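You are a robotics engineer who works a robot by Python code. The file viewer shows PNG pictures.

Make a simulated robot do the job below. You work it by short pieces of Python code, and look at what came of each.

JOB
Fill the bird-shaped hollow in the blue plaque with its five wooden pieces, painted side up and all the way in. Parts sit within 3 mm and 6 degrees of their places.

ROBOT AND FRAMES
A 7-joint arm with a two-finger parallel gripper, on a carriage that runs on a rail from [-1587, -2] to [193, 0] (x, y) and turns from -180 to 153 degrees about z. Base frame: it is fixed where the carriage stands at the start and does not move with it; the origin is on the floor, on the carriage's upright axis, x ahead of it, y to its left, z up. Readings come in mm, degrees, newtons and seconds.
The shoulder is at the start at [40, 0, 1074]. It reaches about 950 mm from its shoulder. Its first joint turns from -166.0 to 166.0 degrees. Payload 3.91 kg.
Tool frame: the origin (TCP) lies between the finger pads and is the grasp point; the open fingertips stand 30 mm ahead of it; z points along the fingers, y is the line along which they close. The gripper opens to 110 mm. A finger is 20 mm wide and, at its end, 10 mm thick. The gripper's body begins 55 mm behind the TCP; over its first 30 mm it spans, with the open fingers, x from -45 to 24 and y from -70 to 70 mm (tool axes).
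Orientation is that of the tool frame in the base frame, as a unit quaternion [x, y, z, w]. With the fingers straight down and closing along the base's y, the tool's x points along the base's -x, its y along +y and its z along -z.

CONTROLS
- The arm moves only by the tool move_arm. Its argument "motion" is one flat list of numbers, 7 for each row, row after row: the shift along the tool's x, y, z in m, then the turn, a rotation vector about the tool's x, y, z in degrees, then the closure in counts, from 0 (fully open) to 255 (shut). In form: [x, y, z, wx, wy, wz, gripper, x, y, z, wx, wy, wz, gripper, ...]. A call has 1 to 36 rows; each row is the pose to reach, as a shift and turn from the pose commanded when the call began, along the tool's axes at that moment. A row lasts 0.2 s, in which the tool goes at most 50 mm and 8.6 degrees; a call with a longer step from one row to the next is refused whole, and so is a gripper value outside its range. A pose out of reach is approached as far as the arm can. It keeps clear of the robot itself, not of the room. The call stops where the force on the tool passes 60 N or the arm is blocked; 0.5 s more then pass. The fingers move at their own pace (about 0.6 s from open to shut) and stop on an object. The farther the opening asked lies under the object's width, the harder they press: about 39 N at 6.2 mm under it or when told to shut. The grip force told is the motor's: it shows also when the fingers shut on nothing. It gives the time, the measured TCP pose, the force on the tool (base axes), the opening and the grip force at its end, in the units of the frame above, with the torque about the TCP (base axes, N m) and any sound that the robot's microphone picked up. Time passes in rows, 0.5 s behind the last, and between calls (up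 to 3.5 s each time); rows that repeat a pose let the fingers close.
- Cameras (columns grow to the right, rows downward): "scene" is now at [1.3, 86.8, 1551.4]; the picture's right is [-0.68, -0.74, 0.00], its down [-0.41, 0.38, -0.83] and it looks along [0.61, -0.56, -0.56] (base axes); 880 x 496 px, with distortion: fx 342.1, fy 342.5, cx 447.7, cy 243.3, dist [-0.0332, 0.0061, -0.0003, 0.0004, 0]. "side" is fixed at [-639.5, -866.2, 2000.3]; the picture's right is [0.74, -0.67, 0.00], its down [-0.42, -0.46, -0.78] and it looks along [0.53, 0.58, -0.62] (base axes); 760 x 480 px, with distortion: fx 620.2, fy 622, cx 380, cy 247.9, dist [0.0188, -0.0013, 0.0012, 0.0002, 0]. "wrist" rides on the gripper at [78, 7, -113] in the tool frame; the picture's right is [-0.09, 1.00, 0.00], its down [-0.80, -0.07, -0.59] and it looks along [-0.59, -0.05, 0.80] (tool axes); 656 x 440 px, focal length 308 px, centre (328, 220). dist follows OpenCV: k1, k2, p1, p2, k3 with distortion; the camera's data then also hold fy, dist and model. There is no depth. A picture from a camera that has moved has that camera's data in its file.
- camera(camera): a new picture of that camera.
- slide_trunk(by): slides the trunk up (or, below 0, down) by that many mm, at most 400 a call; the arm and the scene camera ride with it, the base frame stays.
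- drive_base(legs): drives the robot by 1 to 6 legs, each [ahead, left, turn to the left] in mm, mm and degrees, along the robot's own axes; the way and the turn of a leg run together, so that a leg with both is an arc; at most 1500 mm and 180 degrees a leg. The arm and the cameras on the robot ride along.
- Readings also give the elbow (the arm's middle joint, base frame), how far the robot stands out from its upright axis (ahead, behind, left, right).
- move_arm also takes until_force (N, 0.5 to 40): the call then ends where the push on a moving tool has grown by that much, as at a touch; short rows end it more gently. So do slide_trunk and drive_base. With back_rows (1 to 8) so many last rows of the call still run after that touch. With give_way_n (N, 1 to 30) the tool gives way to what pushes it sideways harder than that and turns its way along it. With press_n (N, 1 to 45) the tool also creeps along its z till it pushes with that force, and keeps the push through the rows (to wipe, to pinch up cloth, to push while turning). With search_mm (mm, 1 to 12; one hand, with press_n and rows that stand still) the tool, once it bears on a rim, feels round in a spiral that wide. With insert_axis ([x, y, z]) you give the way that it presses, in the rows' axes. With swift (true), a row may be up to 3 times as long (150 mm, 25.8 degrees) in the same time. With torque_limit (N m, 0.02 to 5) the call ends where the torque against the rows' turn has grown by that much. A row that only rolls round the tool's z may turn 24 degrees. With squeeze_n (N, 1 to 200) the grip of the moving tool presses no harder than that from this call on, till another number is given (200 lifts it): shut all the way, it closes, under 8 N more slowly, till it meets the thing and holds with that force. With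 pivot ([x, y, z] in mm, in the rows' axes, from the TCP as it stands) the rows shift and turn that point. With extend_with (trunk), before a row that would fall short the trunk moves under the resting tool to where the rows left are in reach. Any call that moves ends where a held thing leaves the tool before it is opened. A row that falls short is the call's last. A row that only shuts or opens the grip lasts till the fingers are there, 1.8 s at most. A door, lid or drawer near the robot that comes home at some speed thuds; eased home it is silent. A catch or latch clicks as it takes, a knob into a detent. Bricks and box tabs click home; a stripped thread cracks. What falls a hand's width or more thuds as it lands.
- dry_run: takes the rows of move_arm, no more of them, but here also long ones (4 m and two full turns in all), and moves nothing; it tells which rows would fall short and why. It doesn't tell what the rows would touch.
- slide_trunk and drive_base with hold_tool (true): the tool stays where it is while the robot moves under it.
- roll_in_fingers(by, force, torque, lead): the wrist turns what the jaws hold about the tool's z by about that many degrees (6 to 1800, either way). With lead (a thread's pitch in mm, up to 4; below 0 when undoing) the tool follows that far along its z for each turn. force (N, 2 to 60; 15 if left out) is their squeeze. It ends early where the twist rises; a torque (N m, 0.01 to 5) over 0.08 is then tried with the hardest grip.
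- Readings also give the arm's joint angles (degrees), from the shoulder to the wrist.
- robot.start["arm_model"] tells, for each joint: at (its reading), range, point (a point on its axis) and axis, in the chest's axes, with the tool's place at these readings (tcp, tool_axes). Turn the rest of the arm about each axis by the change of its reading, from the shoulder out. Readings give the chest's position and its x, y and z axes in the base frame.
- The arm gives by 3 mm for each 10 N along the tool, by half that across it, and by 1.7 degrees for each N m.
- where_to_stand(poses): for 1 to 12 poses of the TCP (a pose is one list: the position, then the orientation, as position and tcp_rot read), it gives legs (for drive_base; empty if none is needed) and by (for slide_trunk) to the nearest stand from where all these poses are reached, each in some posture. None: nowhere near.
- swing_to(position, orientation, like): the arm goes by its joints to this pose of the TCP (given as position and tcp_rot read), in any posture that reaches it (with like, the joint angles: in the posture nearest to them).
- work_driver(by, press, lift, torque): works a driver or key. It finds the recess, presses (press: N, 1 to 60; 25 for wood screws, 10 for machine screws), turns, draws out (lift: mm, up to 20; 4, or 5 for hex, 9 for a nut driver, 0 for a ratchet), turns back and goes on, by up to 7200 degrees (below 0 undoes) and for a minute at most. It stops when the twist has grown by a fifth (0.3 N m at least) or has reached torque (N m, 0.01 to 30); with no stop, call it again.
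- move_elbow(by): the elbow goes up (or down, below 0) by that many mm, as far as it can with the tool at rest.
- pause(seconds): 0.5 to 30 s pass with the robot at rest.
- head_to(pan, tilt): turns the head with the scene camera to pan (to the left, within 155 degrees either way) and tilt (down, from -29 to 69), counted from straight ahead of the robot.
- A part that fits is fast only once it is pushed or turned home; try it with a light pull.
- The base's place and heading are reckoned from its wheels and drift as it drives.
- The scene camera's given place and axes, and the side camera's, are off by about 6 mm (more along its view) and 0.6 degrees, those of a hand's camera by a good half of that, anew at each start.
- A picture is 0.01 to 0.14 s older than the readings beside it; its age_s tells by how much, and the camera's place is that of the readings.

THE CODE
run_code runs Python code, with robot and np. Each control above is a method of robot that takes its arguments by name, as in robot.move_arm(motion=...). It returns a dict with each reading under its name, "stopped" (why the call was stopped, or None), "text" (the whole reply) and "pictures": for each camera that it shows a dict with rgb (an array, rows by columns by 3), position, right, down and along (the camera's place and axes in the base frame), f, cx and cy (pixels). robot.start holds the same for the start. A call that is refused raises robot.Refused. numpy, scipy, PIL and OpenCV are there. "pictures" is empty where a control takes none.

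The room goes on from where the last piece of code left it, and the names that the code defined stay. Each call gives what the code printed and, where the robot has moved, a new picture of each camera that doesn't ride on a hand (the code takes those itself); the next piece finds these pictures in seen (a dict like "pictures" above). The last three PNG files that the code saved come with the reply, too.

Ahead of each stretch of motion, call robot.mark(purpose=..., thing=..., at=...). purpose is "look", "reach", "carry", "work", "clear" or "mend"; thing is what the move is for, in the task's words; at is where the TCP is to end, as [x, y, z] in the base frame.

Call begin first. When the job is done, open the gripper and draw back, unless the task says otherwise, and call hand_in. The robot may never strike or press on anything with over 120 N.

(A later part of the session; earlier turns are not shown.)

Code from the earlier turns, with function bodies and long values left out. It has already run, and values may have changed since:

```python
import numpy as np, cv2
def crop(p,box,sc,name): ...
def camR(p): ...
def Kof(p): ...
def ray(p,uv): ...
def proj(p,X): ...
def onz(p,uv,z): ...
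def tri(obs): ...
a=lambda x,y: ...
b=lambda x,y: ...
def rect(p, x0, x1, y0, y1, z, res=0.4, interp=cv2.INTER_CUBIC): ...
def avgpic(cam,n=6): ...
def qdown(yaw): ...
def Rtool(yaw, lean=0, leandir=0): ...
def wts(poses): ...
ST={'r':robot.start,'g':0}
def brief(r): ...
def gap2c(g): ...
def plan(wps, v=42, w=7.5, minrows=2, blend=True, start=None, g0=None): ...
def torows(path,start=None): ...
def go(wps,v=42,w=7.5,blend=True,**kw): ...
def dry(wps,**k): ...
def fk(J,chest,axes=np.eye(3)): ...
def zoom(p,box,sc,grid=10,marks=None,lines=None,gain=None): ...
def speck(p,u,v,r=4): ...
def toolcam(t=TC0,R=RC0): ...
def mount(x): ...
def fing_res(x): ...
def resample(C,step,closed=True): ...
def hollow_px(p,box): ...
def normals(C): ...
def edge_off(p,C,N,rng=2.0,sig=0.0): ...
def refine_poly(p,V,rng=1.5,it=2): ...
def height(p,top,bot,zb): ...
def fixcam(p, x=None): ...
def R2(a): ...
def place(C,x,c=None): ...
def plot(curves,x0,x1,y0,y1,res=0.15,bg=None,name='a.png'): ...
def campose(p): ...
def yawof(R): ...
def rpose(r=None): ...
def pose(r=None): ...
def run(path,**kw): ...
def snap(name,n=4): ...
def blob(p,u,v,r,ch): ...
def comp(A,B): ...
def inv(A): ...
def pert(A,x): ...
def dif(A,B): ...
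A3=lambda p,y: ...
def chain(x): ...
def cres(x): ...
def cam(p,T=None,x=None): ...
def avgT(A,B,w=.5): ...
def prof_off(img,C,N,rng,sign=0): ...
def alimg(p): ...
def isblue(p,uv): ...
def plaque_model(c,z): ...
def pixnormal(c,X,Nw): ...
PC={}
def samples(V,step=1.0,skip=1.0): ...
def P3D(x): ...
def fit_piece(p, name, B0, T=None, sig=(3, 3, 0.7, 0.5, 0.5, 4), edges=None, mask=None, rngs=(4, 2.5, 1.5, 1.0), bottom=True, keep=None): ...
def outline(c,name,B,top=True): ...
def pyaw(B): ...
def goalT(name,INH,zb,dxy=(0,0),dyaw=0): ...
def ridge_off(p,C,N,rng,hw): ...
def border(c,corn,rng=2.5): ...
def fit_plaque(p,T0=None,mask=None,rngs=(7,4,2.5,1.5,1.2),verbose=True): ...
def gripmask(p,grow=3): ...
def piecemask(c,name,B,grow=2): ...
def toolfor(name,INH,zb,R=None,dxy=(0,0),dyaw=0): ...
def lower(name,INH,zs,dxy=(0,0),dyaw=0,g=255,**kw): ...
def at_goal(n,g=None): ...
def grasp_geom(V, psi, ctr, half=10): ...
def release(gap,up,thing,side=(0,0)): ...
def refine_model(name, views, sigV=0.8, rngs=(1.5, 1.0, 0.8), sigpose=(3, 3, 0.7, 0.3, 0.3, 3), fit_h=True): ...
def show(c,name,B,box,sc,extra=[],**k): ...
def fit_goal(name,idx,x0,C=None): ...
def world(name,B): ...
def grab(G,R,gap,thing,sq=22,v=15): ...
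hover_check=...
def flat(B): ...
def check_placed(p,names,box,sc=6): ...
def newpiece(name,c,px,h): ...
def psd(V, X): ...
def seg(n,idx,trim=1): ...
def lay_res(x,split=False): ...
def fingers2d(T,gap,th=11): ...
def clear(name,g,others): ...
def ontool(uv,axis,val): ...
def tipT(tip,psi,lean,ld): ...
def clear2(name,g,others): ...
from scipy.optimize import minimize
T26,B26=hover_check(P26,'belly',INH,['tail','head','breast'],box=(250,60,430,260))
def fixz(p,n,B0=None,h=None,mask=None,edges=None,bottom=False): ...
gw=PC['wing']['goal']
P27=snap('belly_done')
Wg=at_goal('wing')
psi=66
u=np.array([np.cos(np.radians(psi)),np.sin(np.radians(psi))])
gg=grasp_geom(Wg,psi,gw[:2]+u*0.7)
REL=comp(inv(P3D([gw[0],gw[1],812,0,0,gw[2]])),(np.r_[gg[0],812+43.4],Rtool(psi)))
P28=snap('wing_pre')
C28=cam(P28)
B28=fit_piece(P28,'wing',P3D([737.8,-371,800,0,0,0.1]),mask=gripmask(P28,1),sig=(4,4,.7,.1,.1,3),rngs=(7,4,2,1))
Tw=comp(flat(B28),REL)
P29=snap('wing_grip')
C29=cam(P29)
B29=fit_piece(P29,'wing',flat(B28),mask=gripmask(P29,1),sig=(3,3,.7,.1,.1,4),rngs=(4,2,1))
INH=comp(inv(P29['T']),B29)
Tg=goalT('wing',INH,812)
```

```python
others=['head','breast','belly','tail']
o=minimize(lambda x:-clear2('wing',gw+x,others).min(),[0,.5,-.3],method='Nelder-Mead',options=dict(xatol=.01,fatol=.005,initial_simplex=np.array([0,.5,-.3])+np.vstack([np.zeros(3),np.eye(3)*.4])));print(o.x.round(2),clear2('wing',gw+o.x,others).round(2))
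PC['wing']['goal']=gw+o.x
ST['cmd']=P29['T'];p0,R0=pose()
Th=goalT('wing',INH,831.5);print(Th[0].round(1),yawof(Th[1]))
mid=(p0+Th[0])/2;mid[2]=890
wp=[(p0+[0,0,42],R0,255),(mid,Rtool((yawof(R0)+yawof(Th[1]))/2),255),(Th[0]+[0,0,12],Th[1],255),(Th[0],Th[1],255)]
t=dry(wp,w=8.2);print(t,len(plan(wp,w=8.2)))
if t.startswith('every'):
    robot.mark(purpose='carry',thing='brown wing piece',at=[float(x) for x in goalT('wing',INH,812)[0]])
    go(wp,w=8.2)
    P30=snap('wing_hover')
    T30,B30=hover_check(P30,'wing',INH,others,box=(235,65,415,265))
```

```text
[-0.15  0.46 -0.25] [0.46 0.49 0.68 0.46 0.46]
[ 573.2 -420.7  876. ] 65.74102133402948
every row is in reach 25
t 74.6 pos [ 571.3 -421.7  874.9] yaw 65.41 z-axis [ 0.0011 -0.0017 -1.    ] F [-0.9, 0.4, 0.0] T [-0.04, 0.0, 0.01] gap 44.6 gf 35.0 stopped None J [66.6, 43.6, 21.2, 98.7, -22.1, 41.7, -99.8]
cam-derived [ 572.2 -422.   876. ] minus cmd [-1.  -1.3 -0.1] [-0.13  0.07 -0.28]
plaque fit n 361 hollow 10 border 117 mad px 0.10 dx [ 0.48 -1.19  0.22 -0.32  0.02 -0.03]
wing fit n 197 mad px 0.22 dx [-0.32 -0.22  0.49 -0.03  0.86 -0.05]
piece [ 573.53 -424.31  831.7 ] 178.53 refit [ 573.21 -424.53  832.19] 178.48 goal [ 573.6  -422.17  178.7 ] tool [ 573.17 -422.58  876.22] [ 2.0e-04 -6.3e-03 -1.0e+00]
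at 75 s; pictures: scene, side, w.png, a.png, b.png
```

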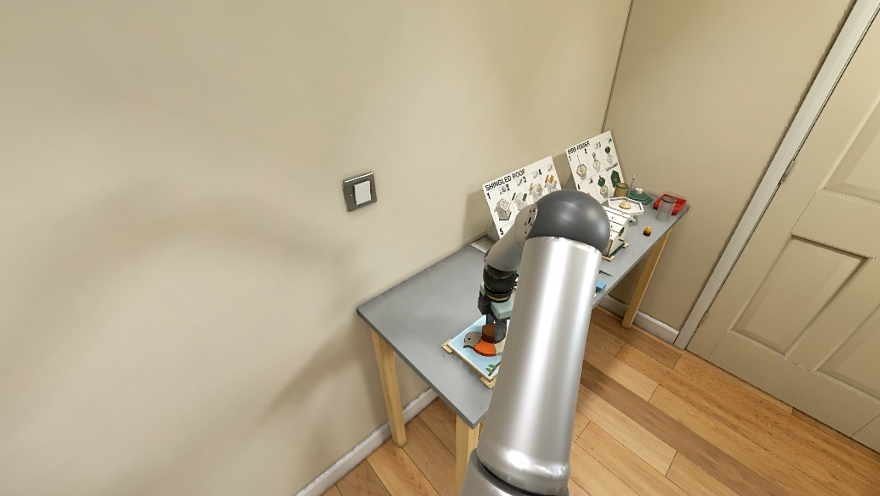

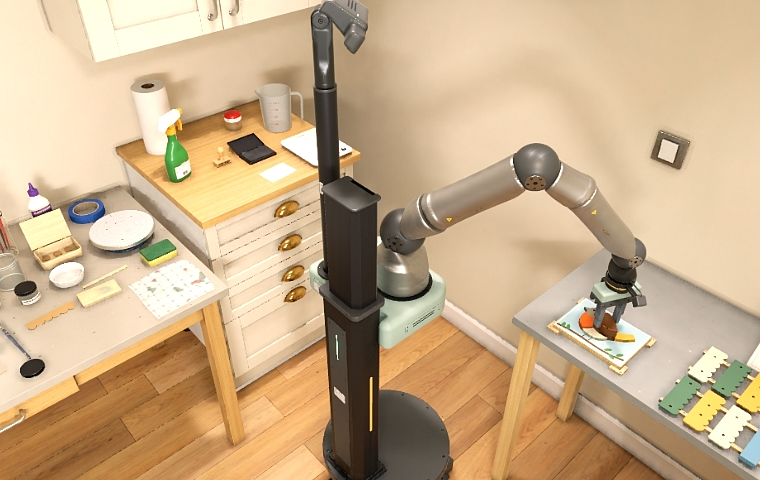

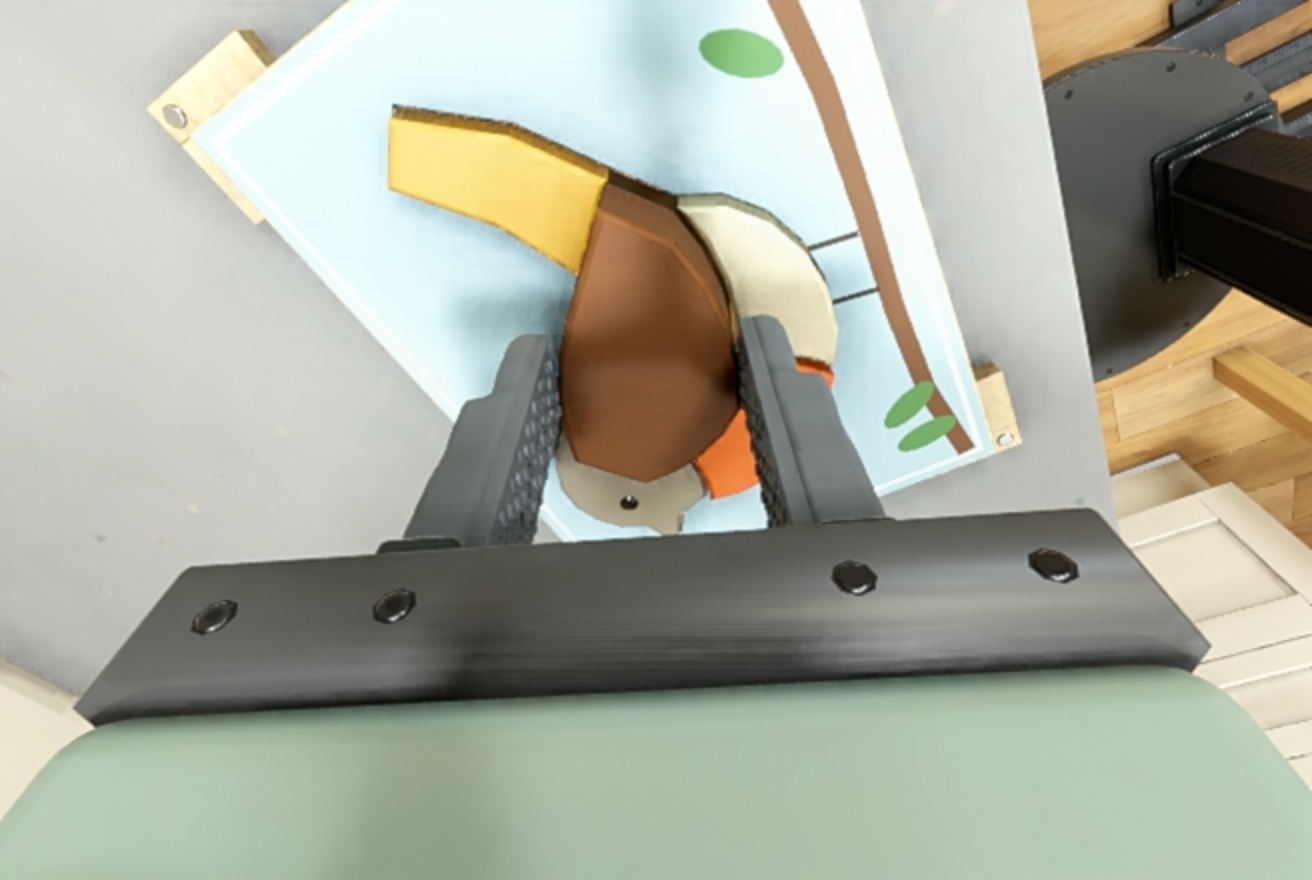

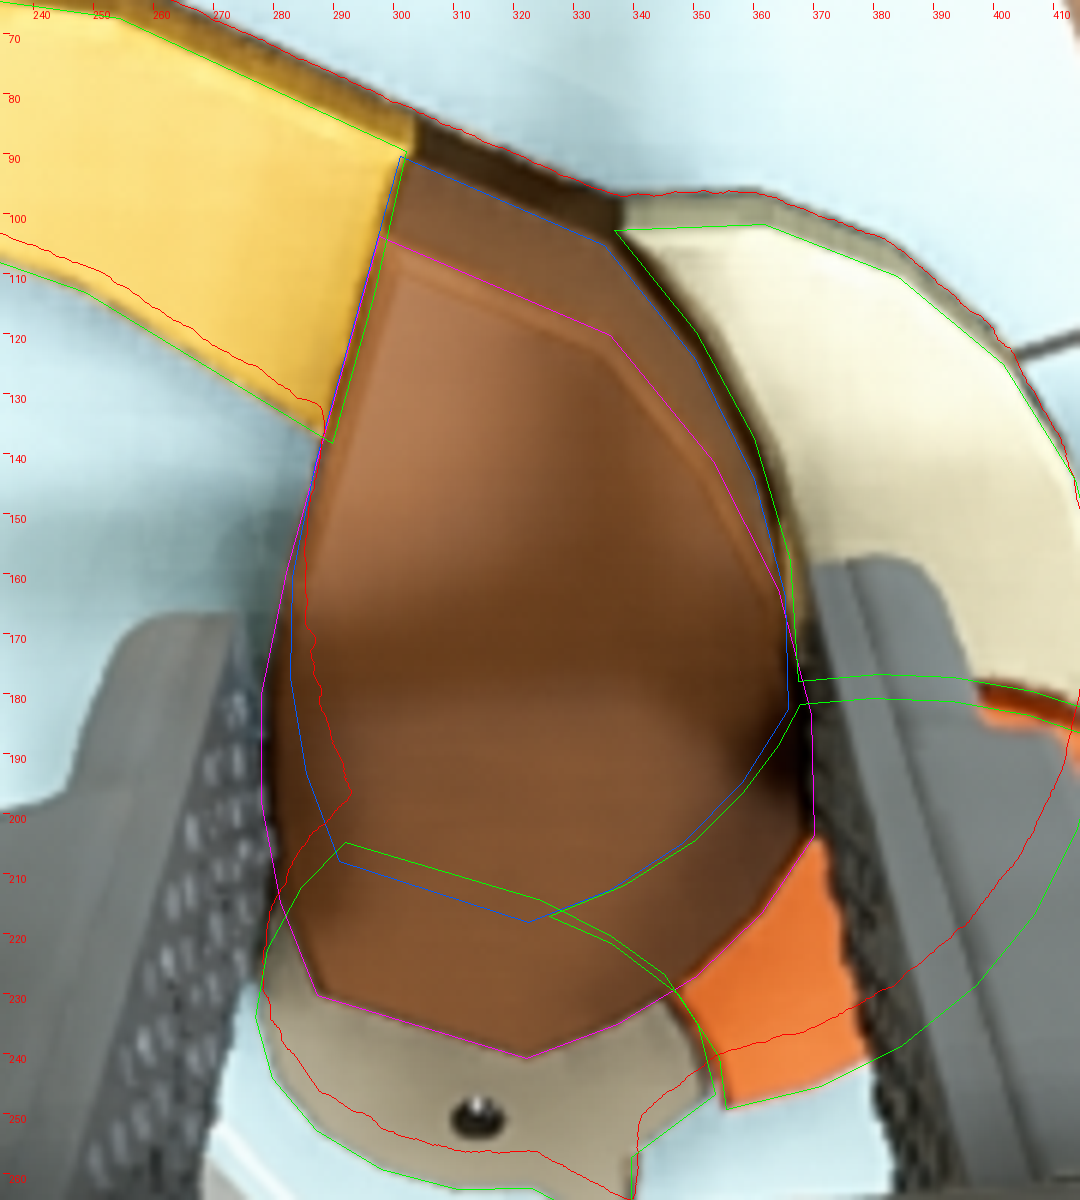

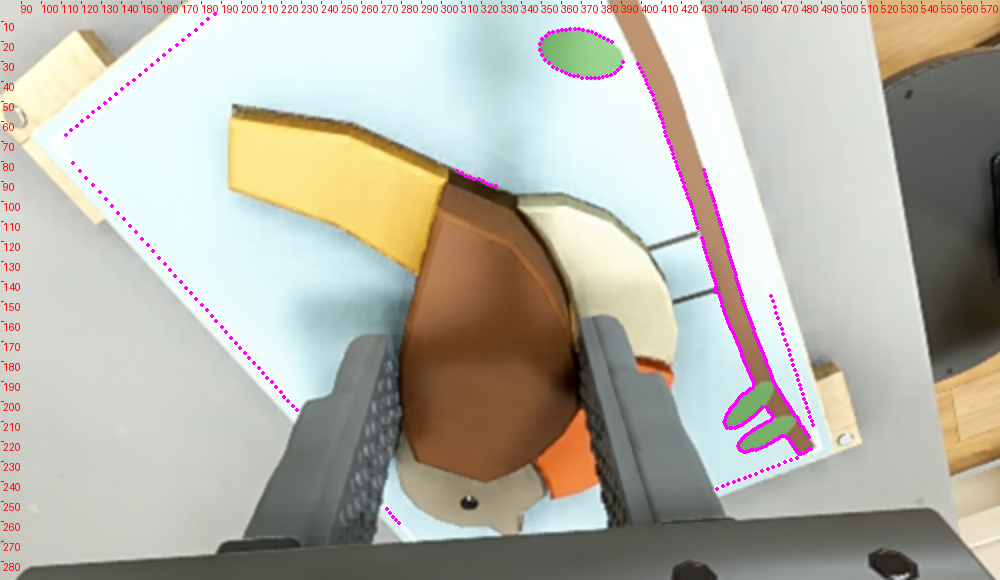

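```python
ST['cmd']=T30
steps=[(830.3,.2,-1.4),(828.6,.3,-.9),(827,.3,-.8),(826,.2,-.5),(825.8,.1,-.3)]
r=run([(*goalT('wing',INH,z,(dx,dy)),255) for z,dx,dy in steps],until_force=4)
P31=snap('wing_low',6)
T31,B31=hover_check(P31,'wing',INH,others,box=(235,65,415,265))
B=comp(T31,INH);print(clear2('wing',np.r_[B[0][:2],pyaw(B)],others).round(2),B[1].as_matrix()[:,2].round(4))
```

```text
t 76.0 pos [ 571.9 -419.5  871. ] yaw 65.35 z-axis [ 7.e-04  1.e-02 -1.e+00] F [-0.1, -1.3, -0.7] T [-0.03, 0.01, 0.02] gap 44.6 gf 33.9 stopped None J [66.6, 44.2, 21.3, 98.7, -21.9, 41.6, -99.9]
cam-derived [ 571.6 -419.8  870.5] minus cmd [-1.7  1.2  0.2] [ 0.46  0.03 -0.23]
plaque fit n 364 hollow 11 border 113 mad px 0.10 dx [ 0.85  0.14  0.49 -0.03  0.13 -0.1 ]
wing fit n 199 mad px 0.20 dx [-0.25 -0.22  0.45  0.02  0.77 -0.13]
piece [ 573.59 -421.58  826.37] 178.49 refit [ 573.34 -421.8   826.82] 178.36 goal [ 573.6  -422.17  178.7 ] tool [ 573.3  -420.3   870.91] [-0.0014  0.0039 -1.    ]
[0.7  0.06 0.12 0.24 0.99] [ 0.0026 -0.0034  1.    ]
at 76 s; pictures: scene, side, w.png, a.png, b.png
```

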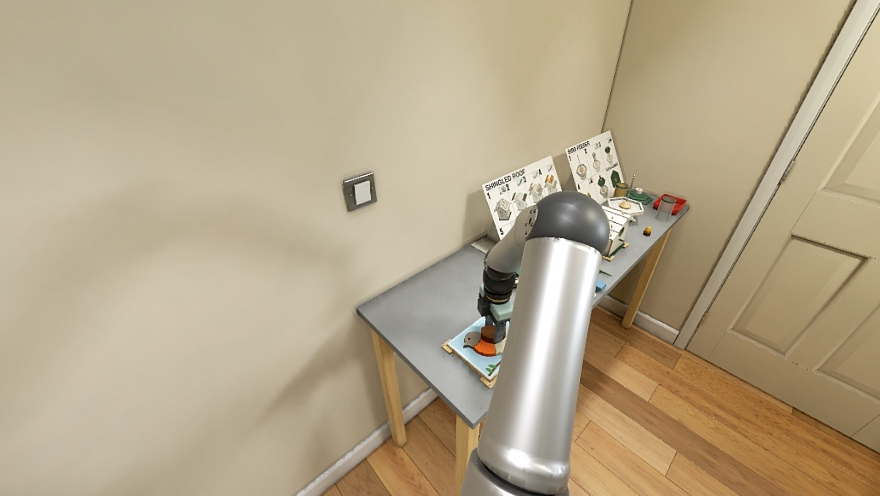

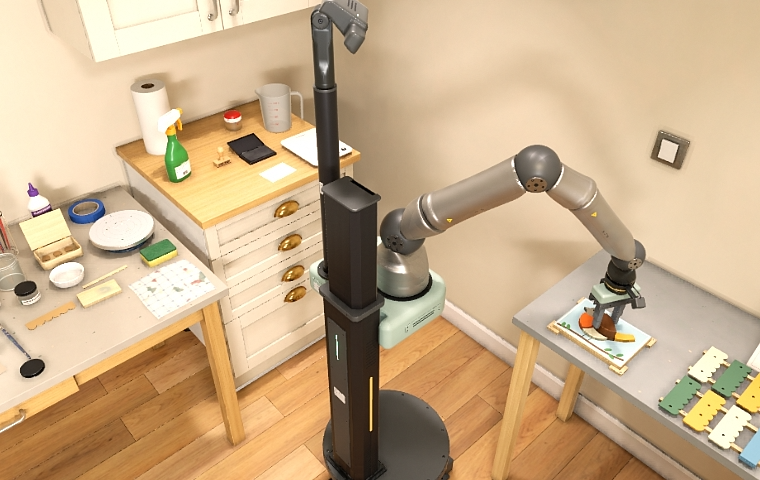

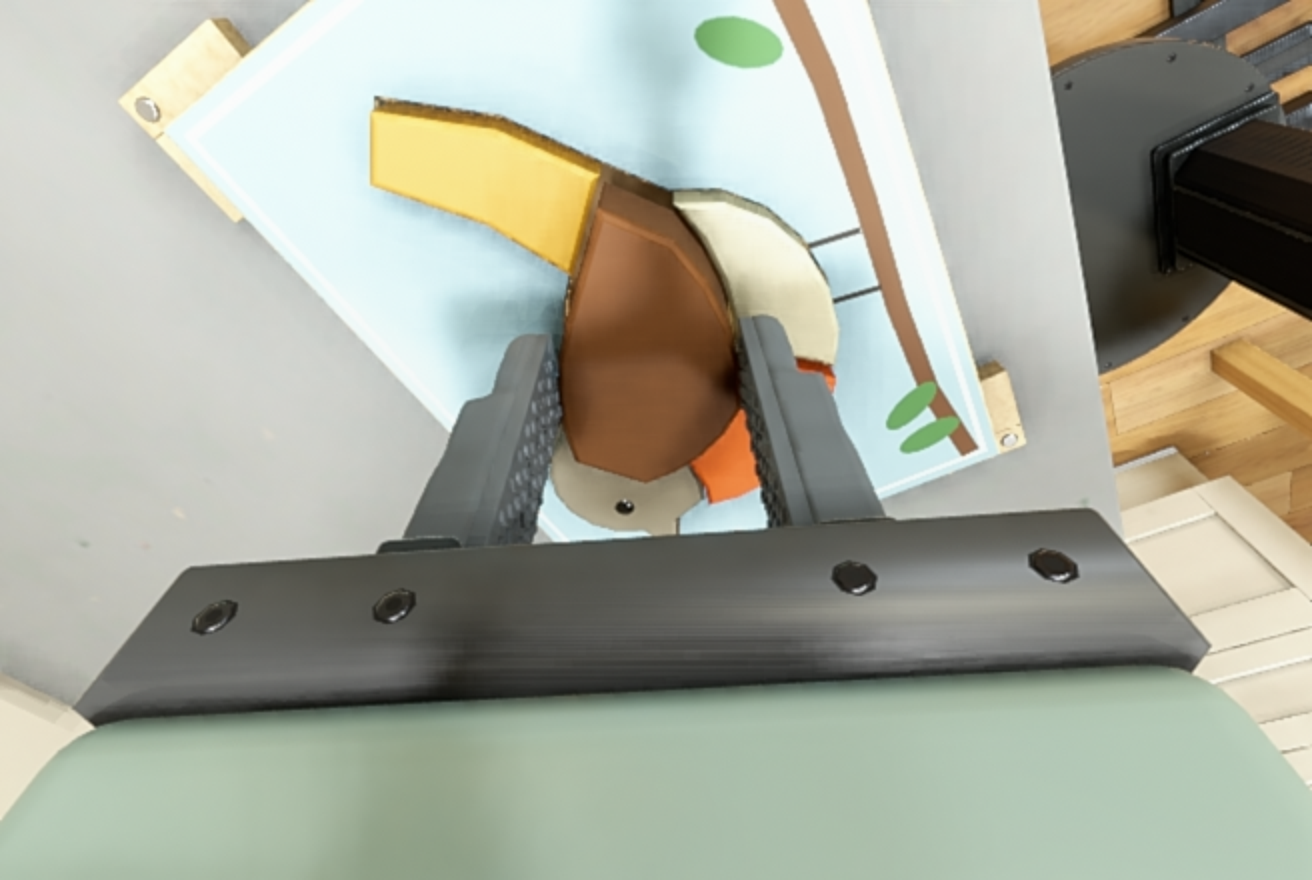

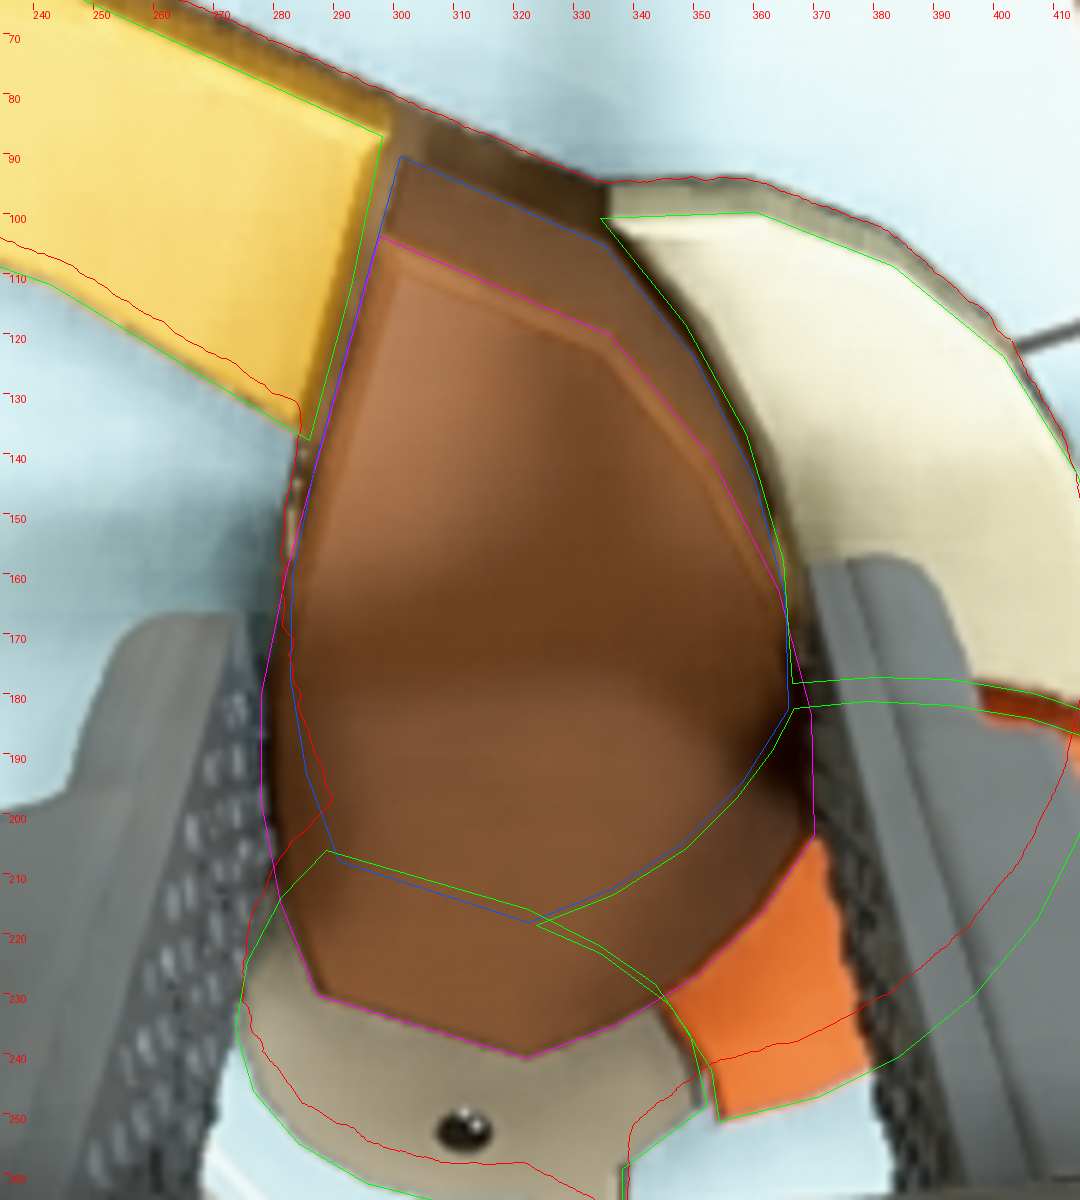

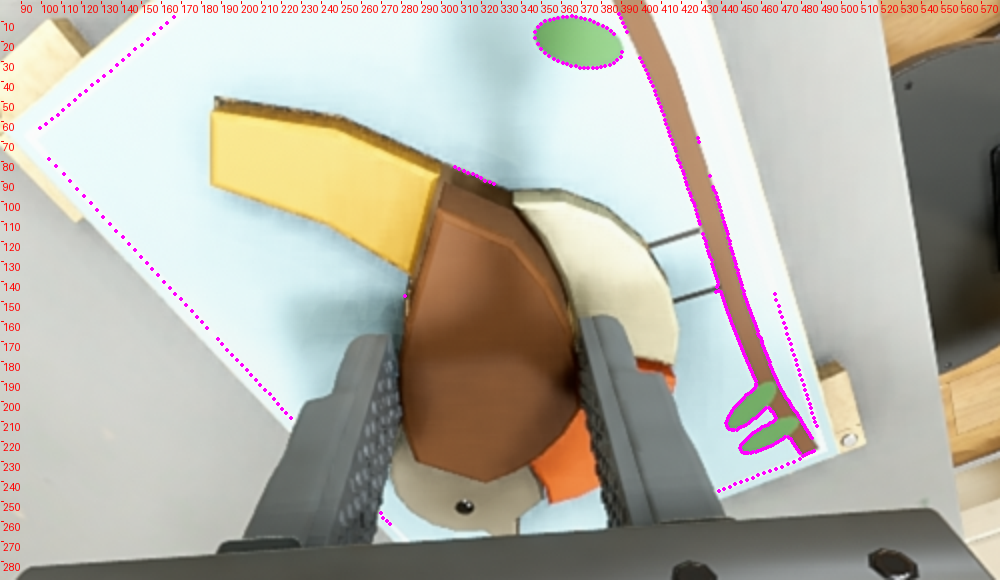

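```python
ST['cmd']=avgT(ST['cmd'],T31,.7)
zs=[825.4,824.6,823.7,822.6,821,819.2,817.6,816.5,815.5,814.3,813.1,812.1,811.3,810.6,810.2,810.2]
r=run([(*goalT('wing',INH,z),255) for z in zs],until_force=5)
P32=snap('wing_in',6)
T32,B32=hover_check(P32,'wing',INH,others,box=(235,65,415,275))
B=comp(T32,INH);print(clear2('wing',np.r_[B[0][:2],pyaw(B)],others).round(2),B[1].as_matrix()[:,2].round(4))
```

```text
t 79.6 pos [ 570.4 -419.1  856.6] yaw 65.76 z-axis [ 0.004   0.0049 -1.    ] F [-0.5, -0.8, 0.6] T [-0.02, 0.03, 0.01] gap 44.6 gf 34.2 stopped stopped in row 15: the force on the tool changed by as much as was asked; the commanded pose now lies on the row's line, as far along as the tool got J [66.3, 45.4, 20.7, 98.9, -22.5, 39.9, -99.7]
  >> ["stopped in row 15: the force on the tool changed by as much as was asked; the commanded pose now lies on the row's line, as far along as the tool got"]
  cmd reset to [ 571.9 -417.9  857.5]
cam-derived [ 571.9 -417.9  857.5] minus cmd [0. 0. 0.] [0. 0. 0.]
plaque fit n 320 hollow 4 border 100 mad px 0.10 dx [ 1.48 -2.48 -0.07 -0.25  0.06  0.  ]
wing fit n 187 mad px 0.16 dx [-0.07  0.06  0.08 -0.08 -0.1  -0.42]
piece [ 573.89 -421.81  812.87] 178.79 refit [ 573.82 -421.75  812.95] 178.37 goal [ 573.6  -422.17  178.7 ] tool [ 573.36 -420.41  857.4 ] [ 0.0037  0.0013 -1.    ]
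[0.37 0.05 0.3  0.59 0.51] [-2.5e-03 -8.0e-04  1.0e+00]
at 80 s; pictures: scene, side, w.png, a.png, b.png
```

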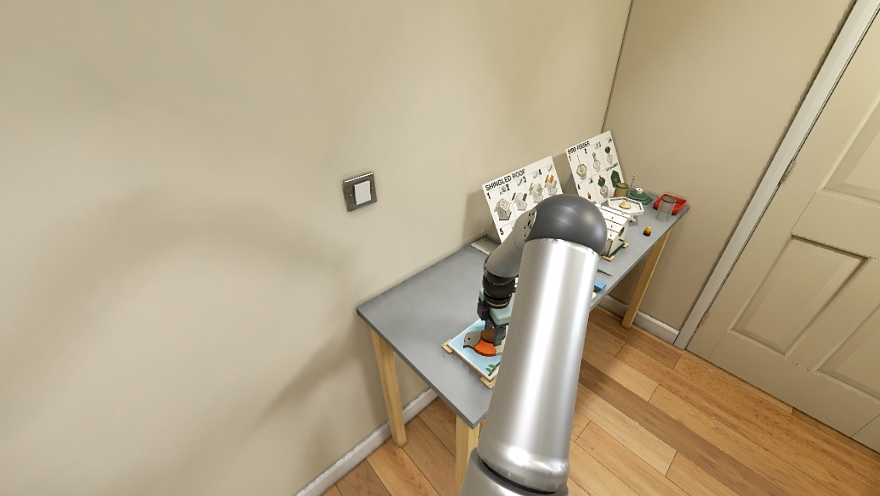

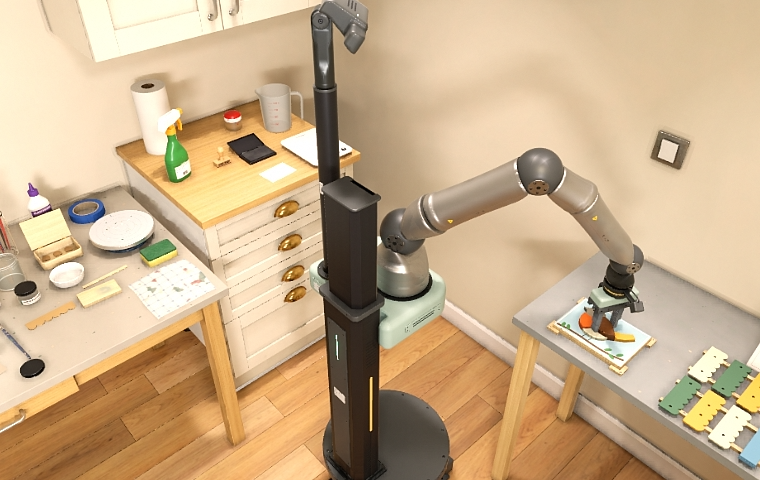

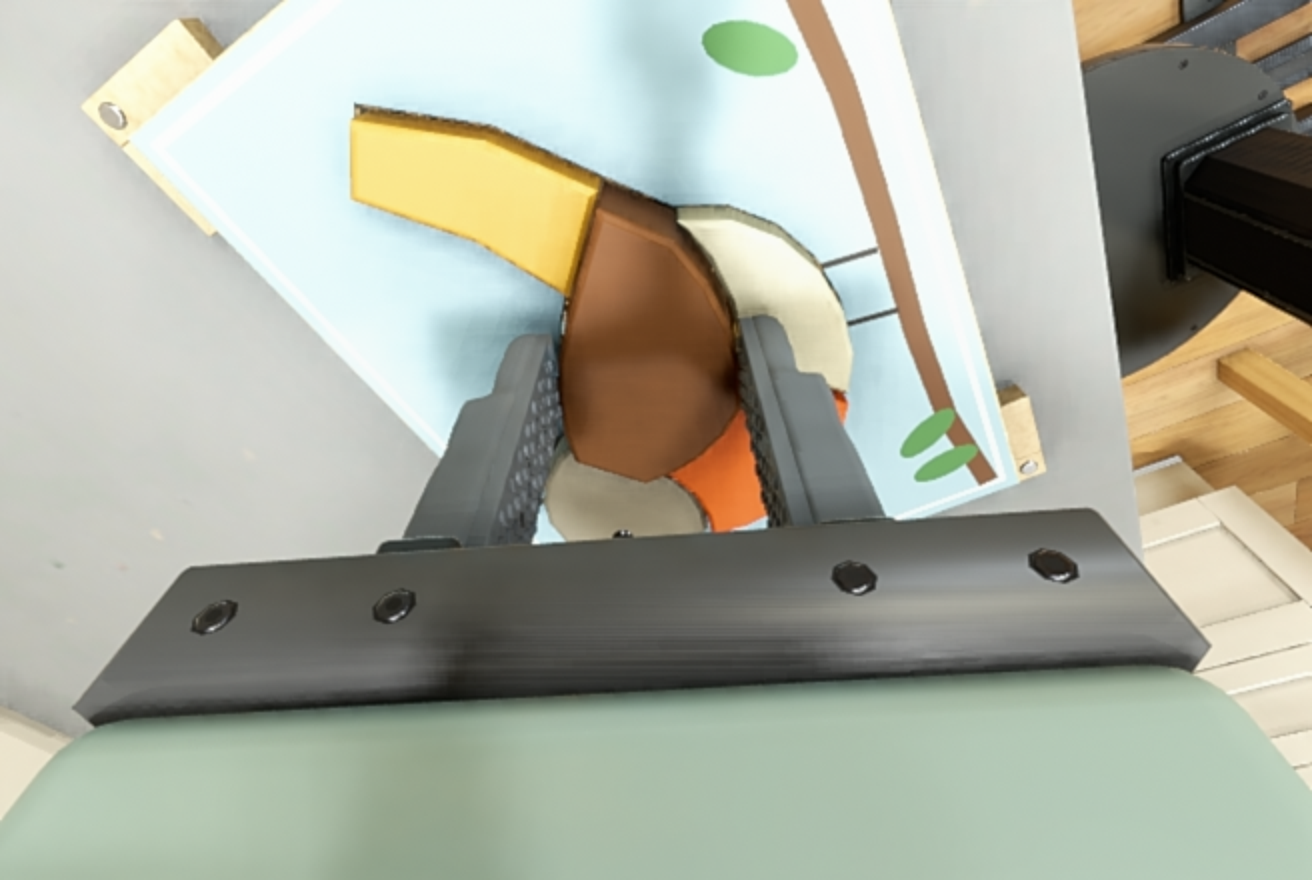

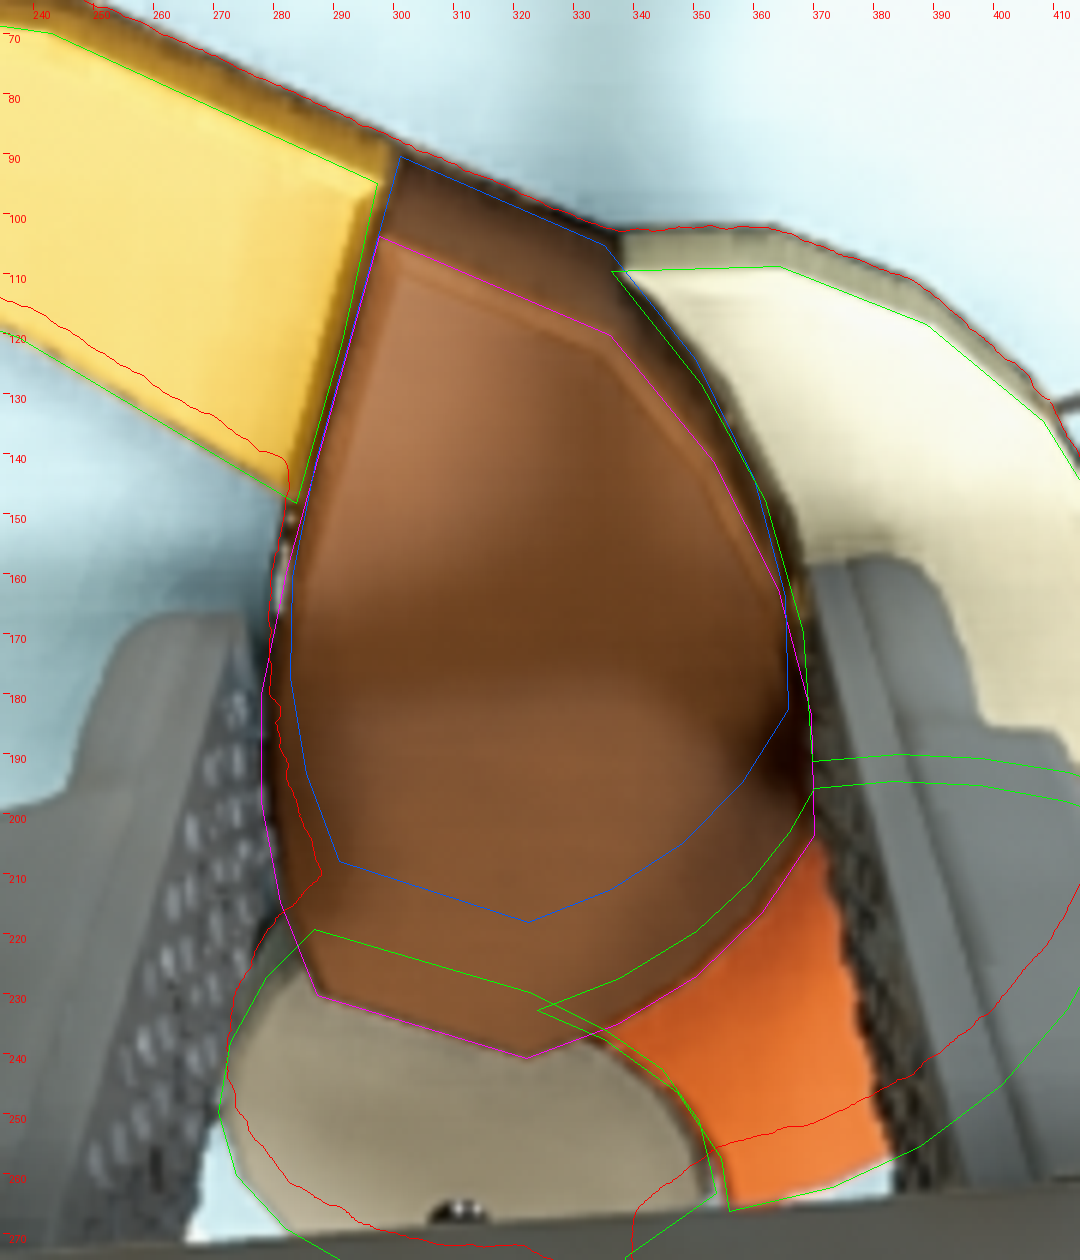

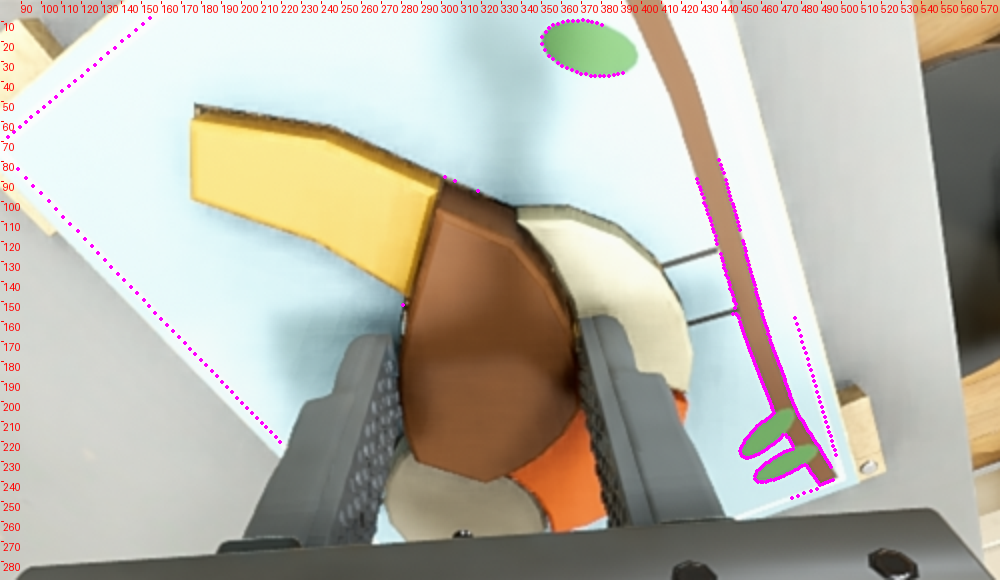

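```python
ST['cmd']=T32;PC['wing']['B']=P3D([573.85,-421.8,812,0,0,178.6])
p0,R0=pose();g=gap2c(58)
robot.mark(purpose='clear',thing='brown wing piece',at=[float(x) for x in p0+[0,0,45]])
r=run([(p0,R0,g),(p0+[0,0,6],R0,g),(p0+[0,0,22],R0,gap2c(75)),(p0+[0,0,38],R0,gap2c(100)),(p0+[0,0,45],R0,0)])
P33=snap('wing_done',6)
allp=['wing','tail','belly','breast','head']
out=check_placed(P33,allp,(190,35,430,255),5)
zoom(P33,(190,35,430,255),5,grid=0).save('b.png')
```

```text
t 81.5 pos [ 572.8 -420.3  901.5] yaw 65.76 z-axis [ 0.004   0.0049 -1.    ] F [0.6, -0.4, -0.3] T [0.02, 0.03, -0.02] gap 109.7 gf 0.0 stopped None J [67.6, 41.0, 22.5, 98.6, -20.6, 44.5, -101.2]
cam-derived [ 572.7 -419.7  901.3] minus cmd [-0.6  0.8 -1.1] [ 0.16 -0.16 -0.05]
plaque fit n 187 hollow 0 border 168 mad px 0.10 dx [ 0.47 -0.76  0.28 -0.21  0.06  0.04]
wing fit n 229 mad px 0.16 dx [-0.16 -0.63  0.43 -0.22  0.1  -0.5 ]
   wing [ 573.69 -422.43  812.43] 178.1 goal [ 573.6  -422.17  178.7 ]
tail fit n 191 mad px 0.11 dx [ 0.4  -0.11  0.25  0.29 -1.47 -0.05]
   tail [ 587.45 -471.31  812.15] 118.74 goal [ 587.22 -471.92  118.78]
belly fit n 175 mad px 0.20 dx [-0.35 -0.66 -0.18 -2.57  0.19 -0.15]
   belly [ 539.77 -415.86  811.82] 9.69 goal [ 540.3  -415.1     9.73]
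breast fit n 190 mad px 0.21 dx [ 1.46  1.7  -3.27 -2.03 -5.75 -1.31]
   breast [ 565.16 -375.5   808.73] 62.78 goal [ 563.87 -377.5    63.98]
head fit n 173 mad px 0.22 dx [-0.28 -0.3   1.29  0.23 -0.6   0.05]
   head [ 606.22 -374.8   813.29] -173.25 goal [ 606.41 -374.18 -173.29]
at 81 s; pictures: scene, side, w.png, a.png, b.png
```

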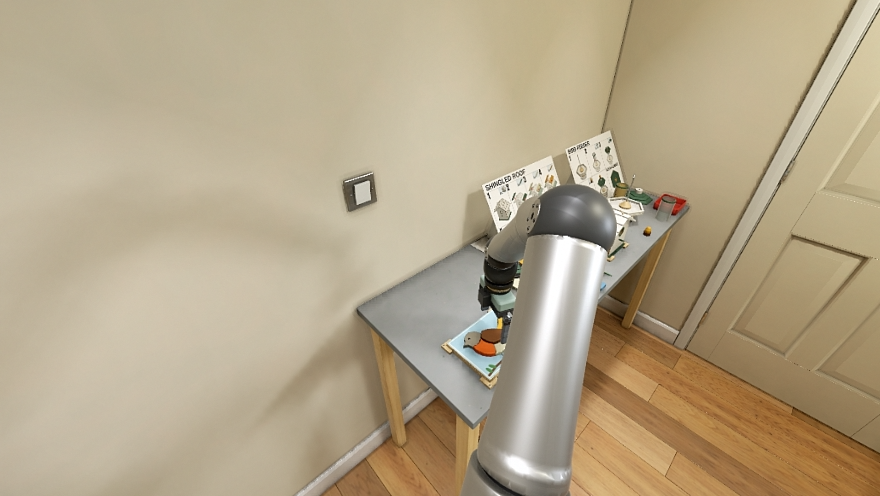

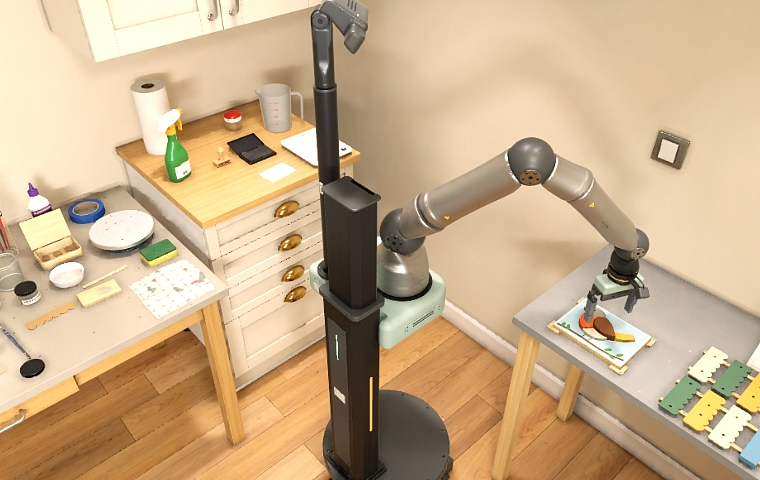

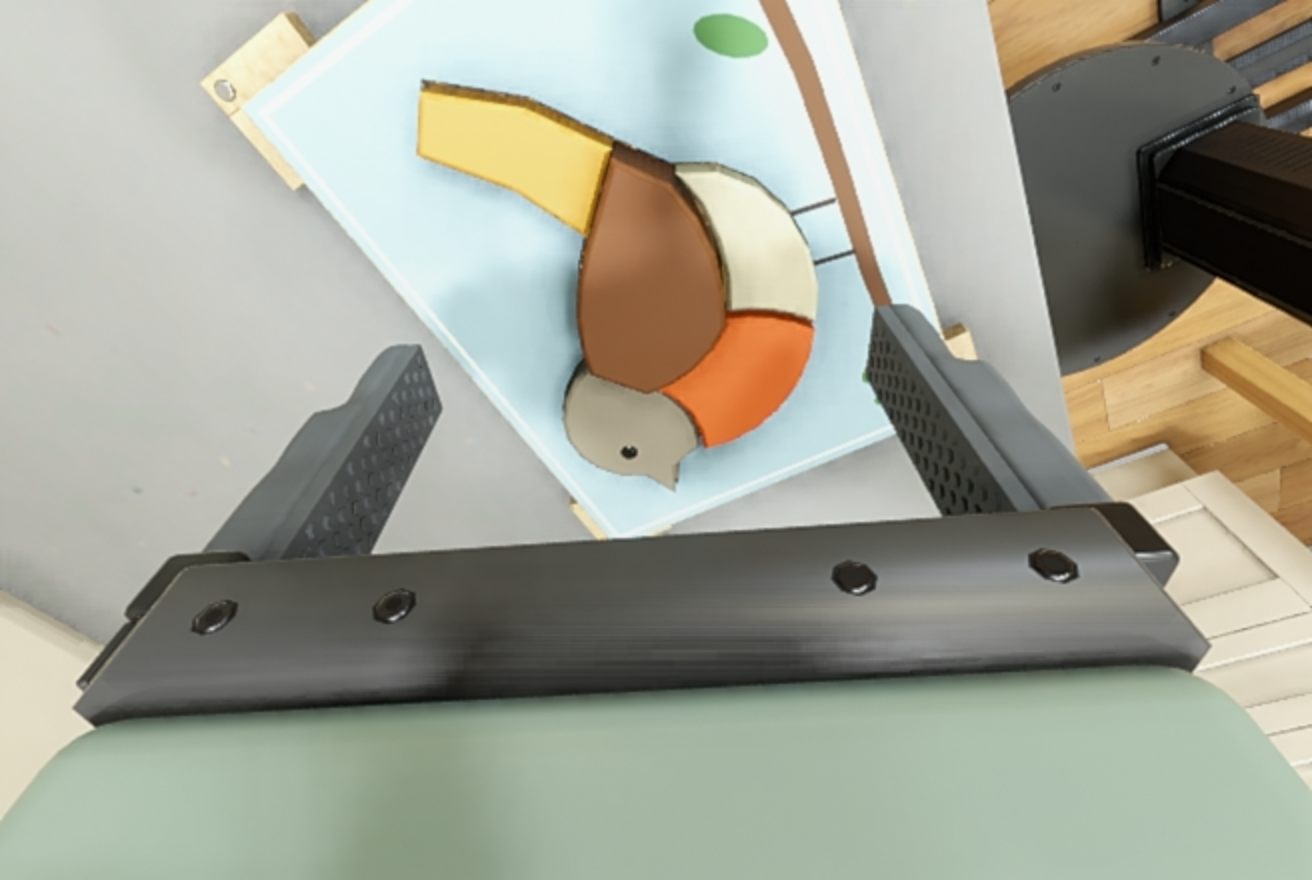

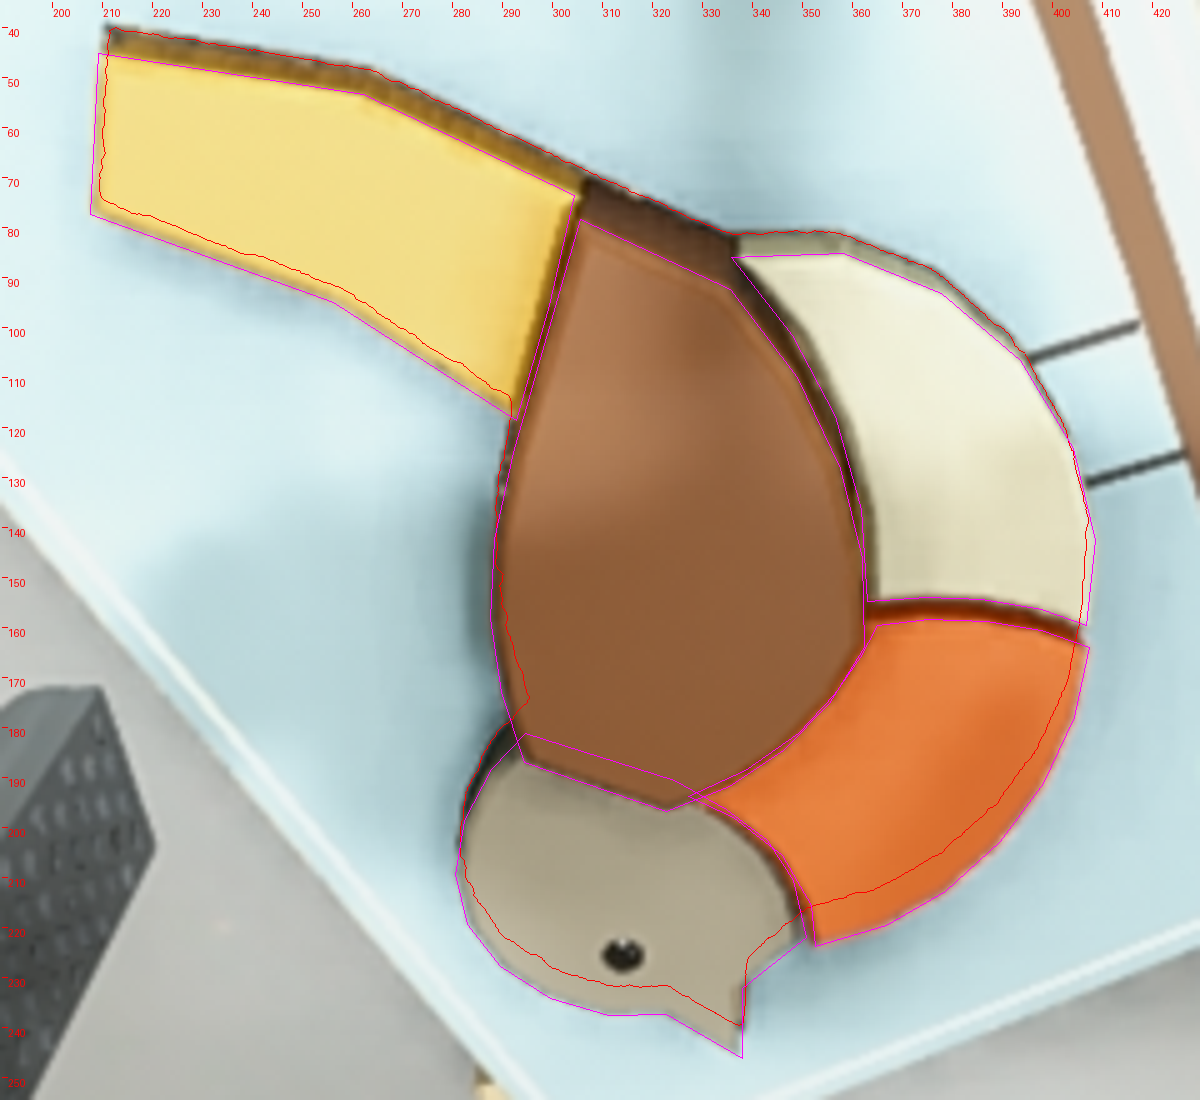

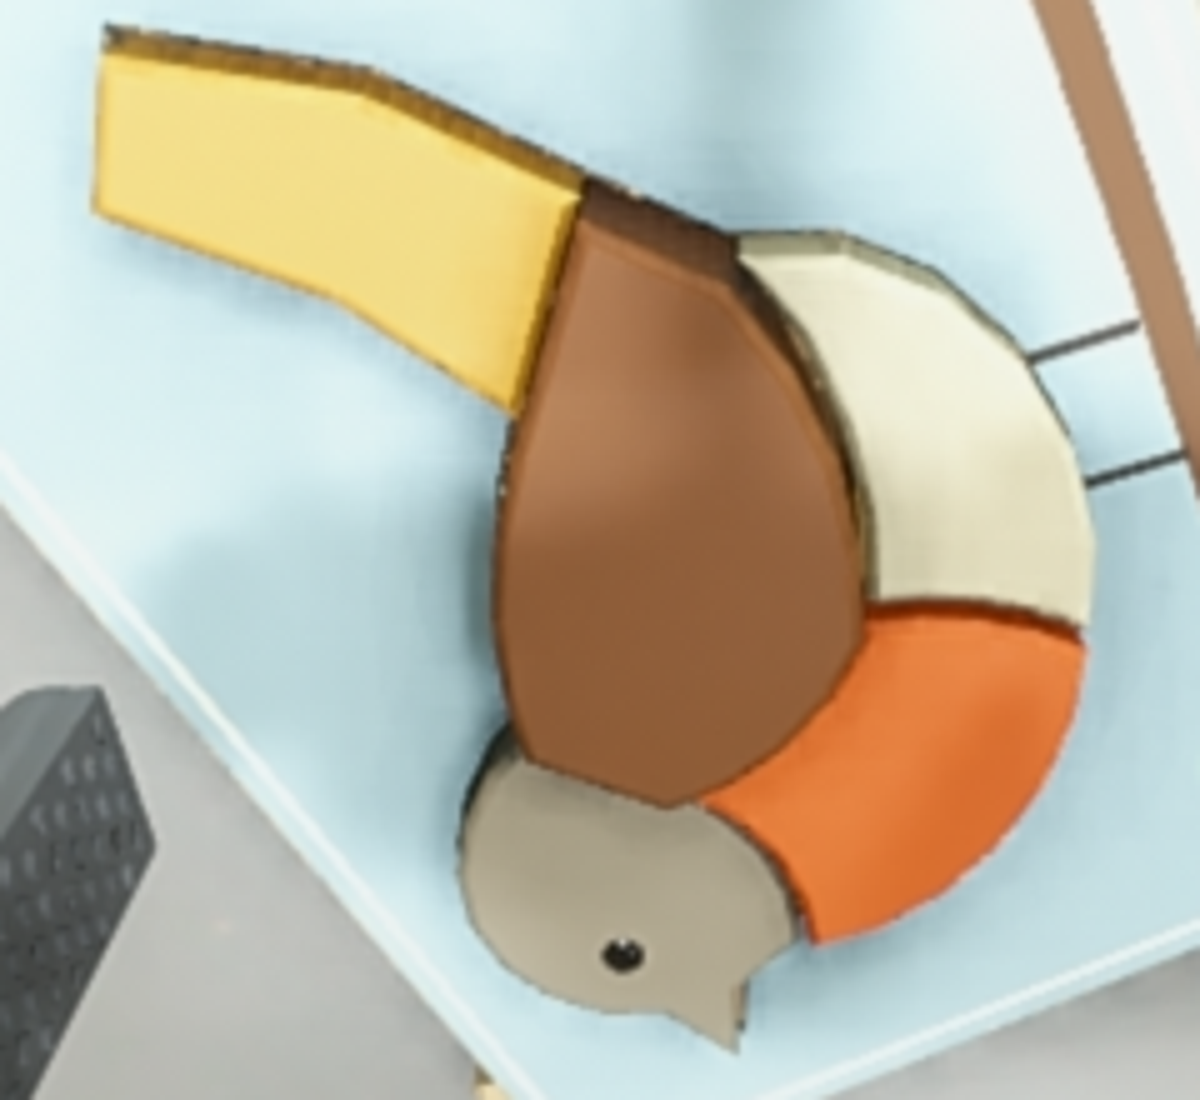

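```python
c=cam(P33);ex=[]
taller={'wing':[],'breast':['wing'],'head':['wing','breast'],'belly':['wing','breast'],'tail':['wing']}
for n in allp:
    m=gripmask(P33,2)
    for k in taller[n]: m=m|piecemask(c,k,PC[k]['B'],2)
    B=fixz(P33,n,mask=m);res=np.r_[B[0][:2],pyaw(B)]-PC[n]['goal0'];ex.append((outline(c,n,B),(255,0,255)))
    print(n,'off its place: dx %.2f dy %.2f turn %.2f'%(res[0],res[1],(res[2]+180)%360-180))
    fit_piece(P33,n,B,sig=(2,2,1.5,.5,.5,2),rngs=(1.2,.8),bottom=False,mask=m)
zoom(P33,(190,35,430,255),5,grid=0,lines=ex).save('a.png')
D4=avgpic('side');zoom(D4,(540,270,670,380),8,grid=0).save('b.png')
```

```text
wing off its place: dx 0.06 dy 0.40 turn -0.86
wing fit n 226 mad px 0.18 dx [-0.08 -0.13  0.31 -0.09  0.05  0.01]
tail off its place: dx 0.06 dy 0.48 turn 0.17
tail fit n 158 mad px 0.09 dx [-0.61  0.11  1.64  0.05 -0.06 -0.1 ]
belly off its place: dx -0.47 dy 0.28 turn -0.74
belly fit n 86 mad px 0.12 dx [-0.09  0.62 -2.44 -0.18 -0.06  0.25]
breast off its place: dx -0.03 dy -0.14 turn 0.92
breast fit n 141 mad px 0.13 dx [ 0.08  0.91 -1.43 -0.07 -0.06  0.27]
head off its place: dx 0.68 dy 0.19 turn 0.45
head fit n 131 mad px 0.12 dx [ 0.07  0.14 -0.16  0.32 -0.    0.14]
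at 81 s; pictures: a.png, b.png
```

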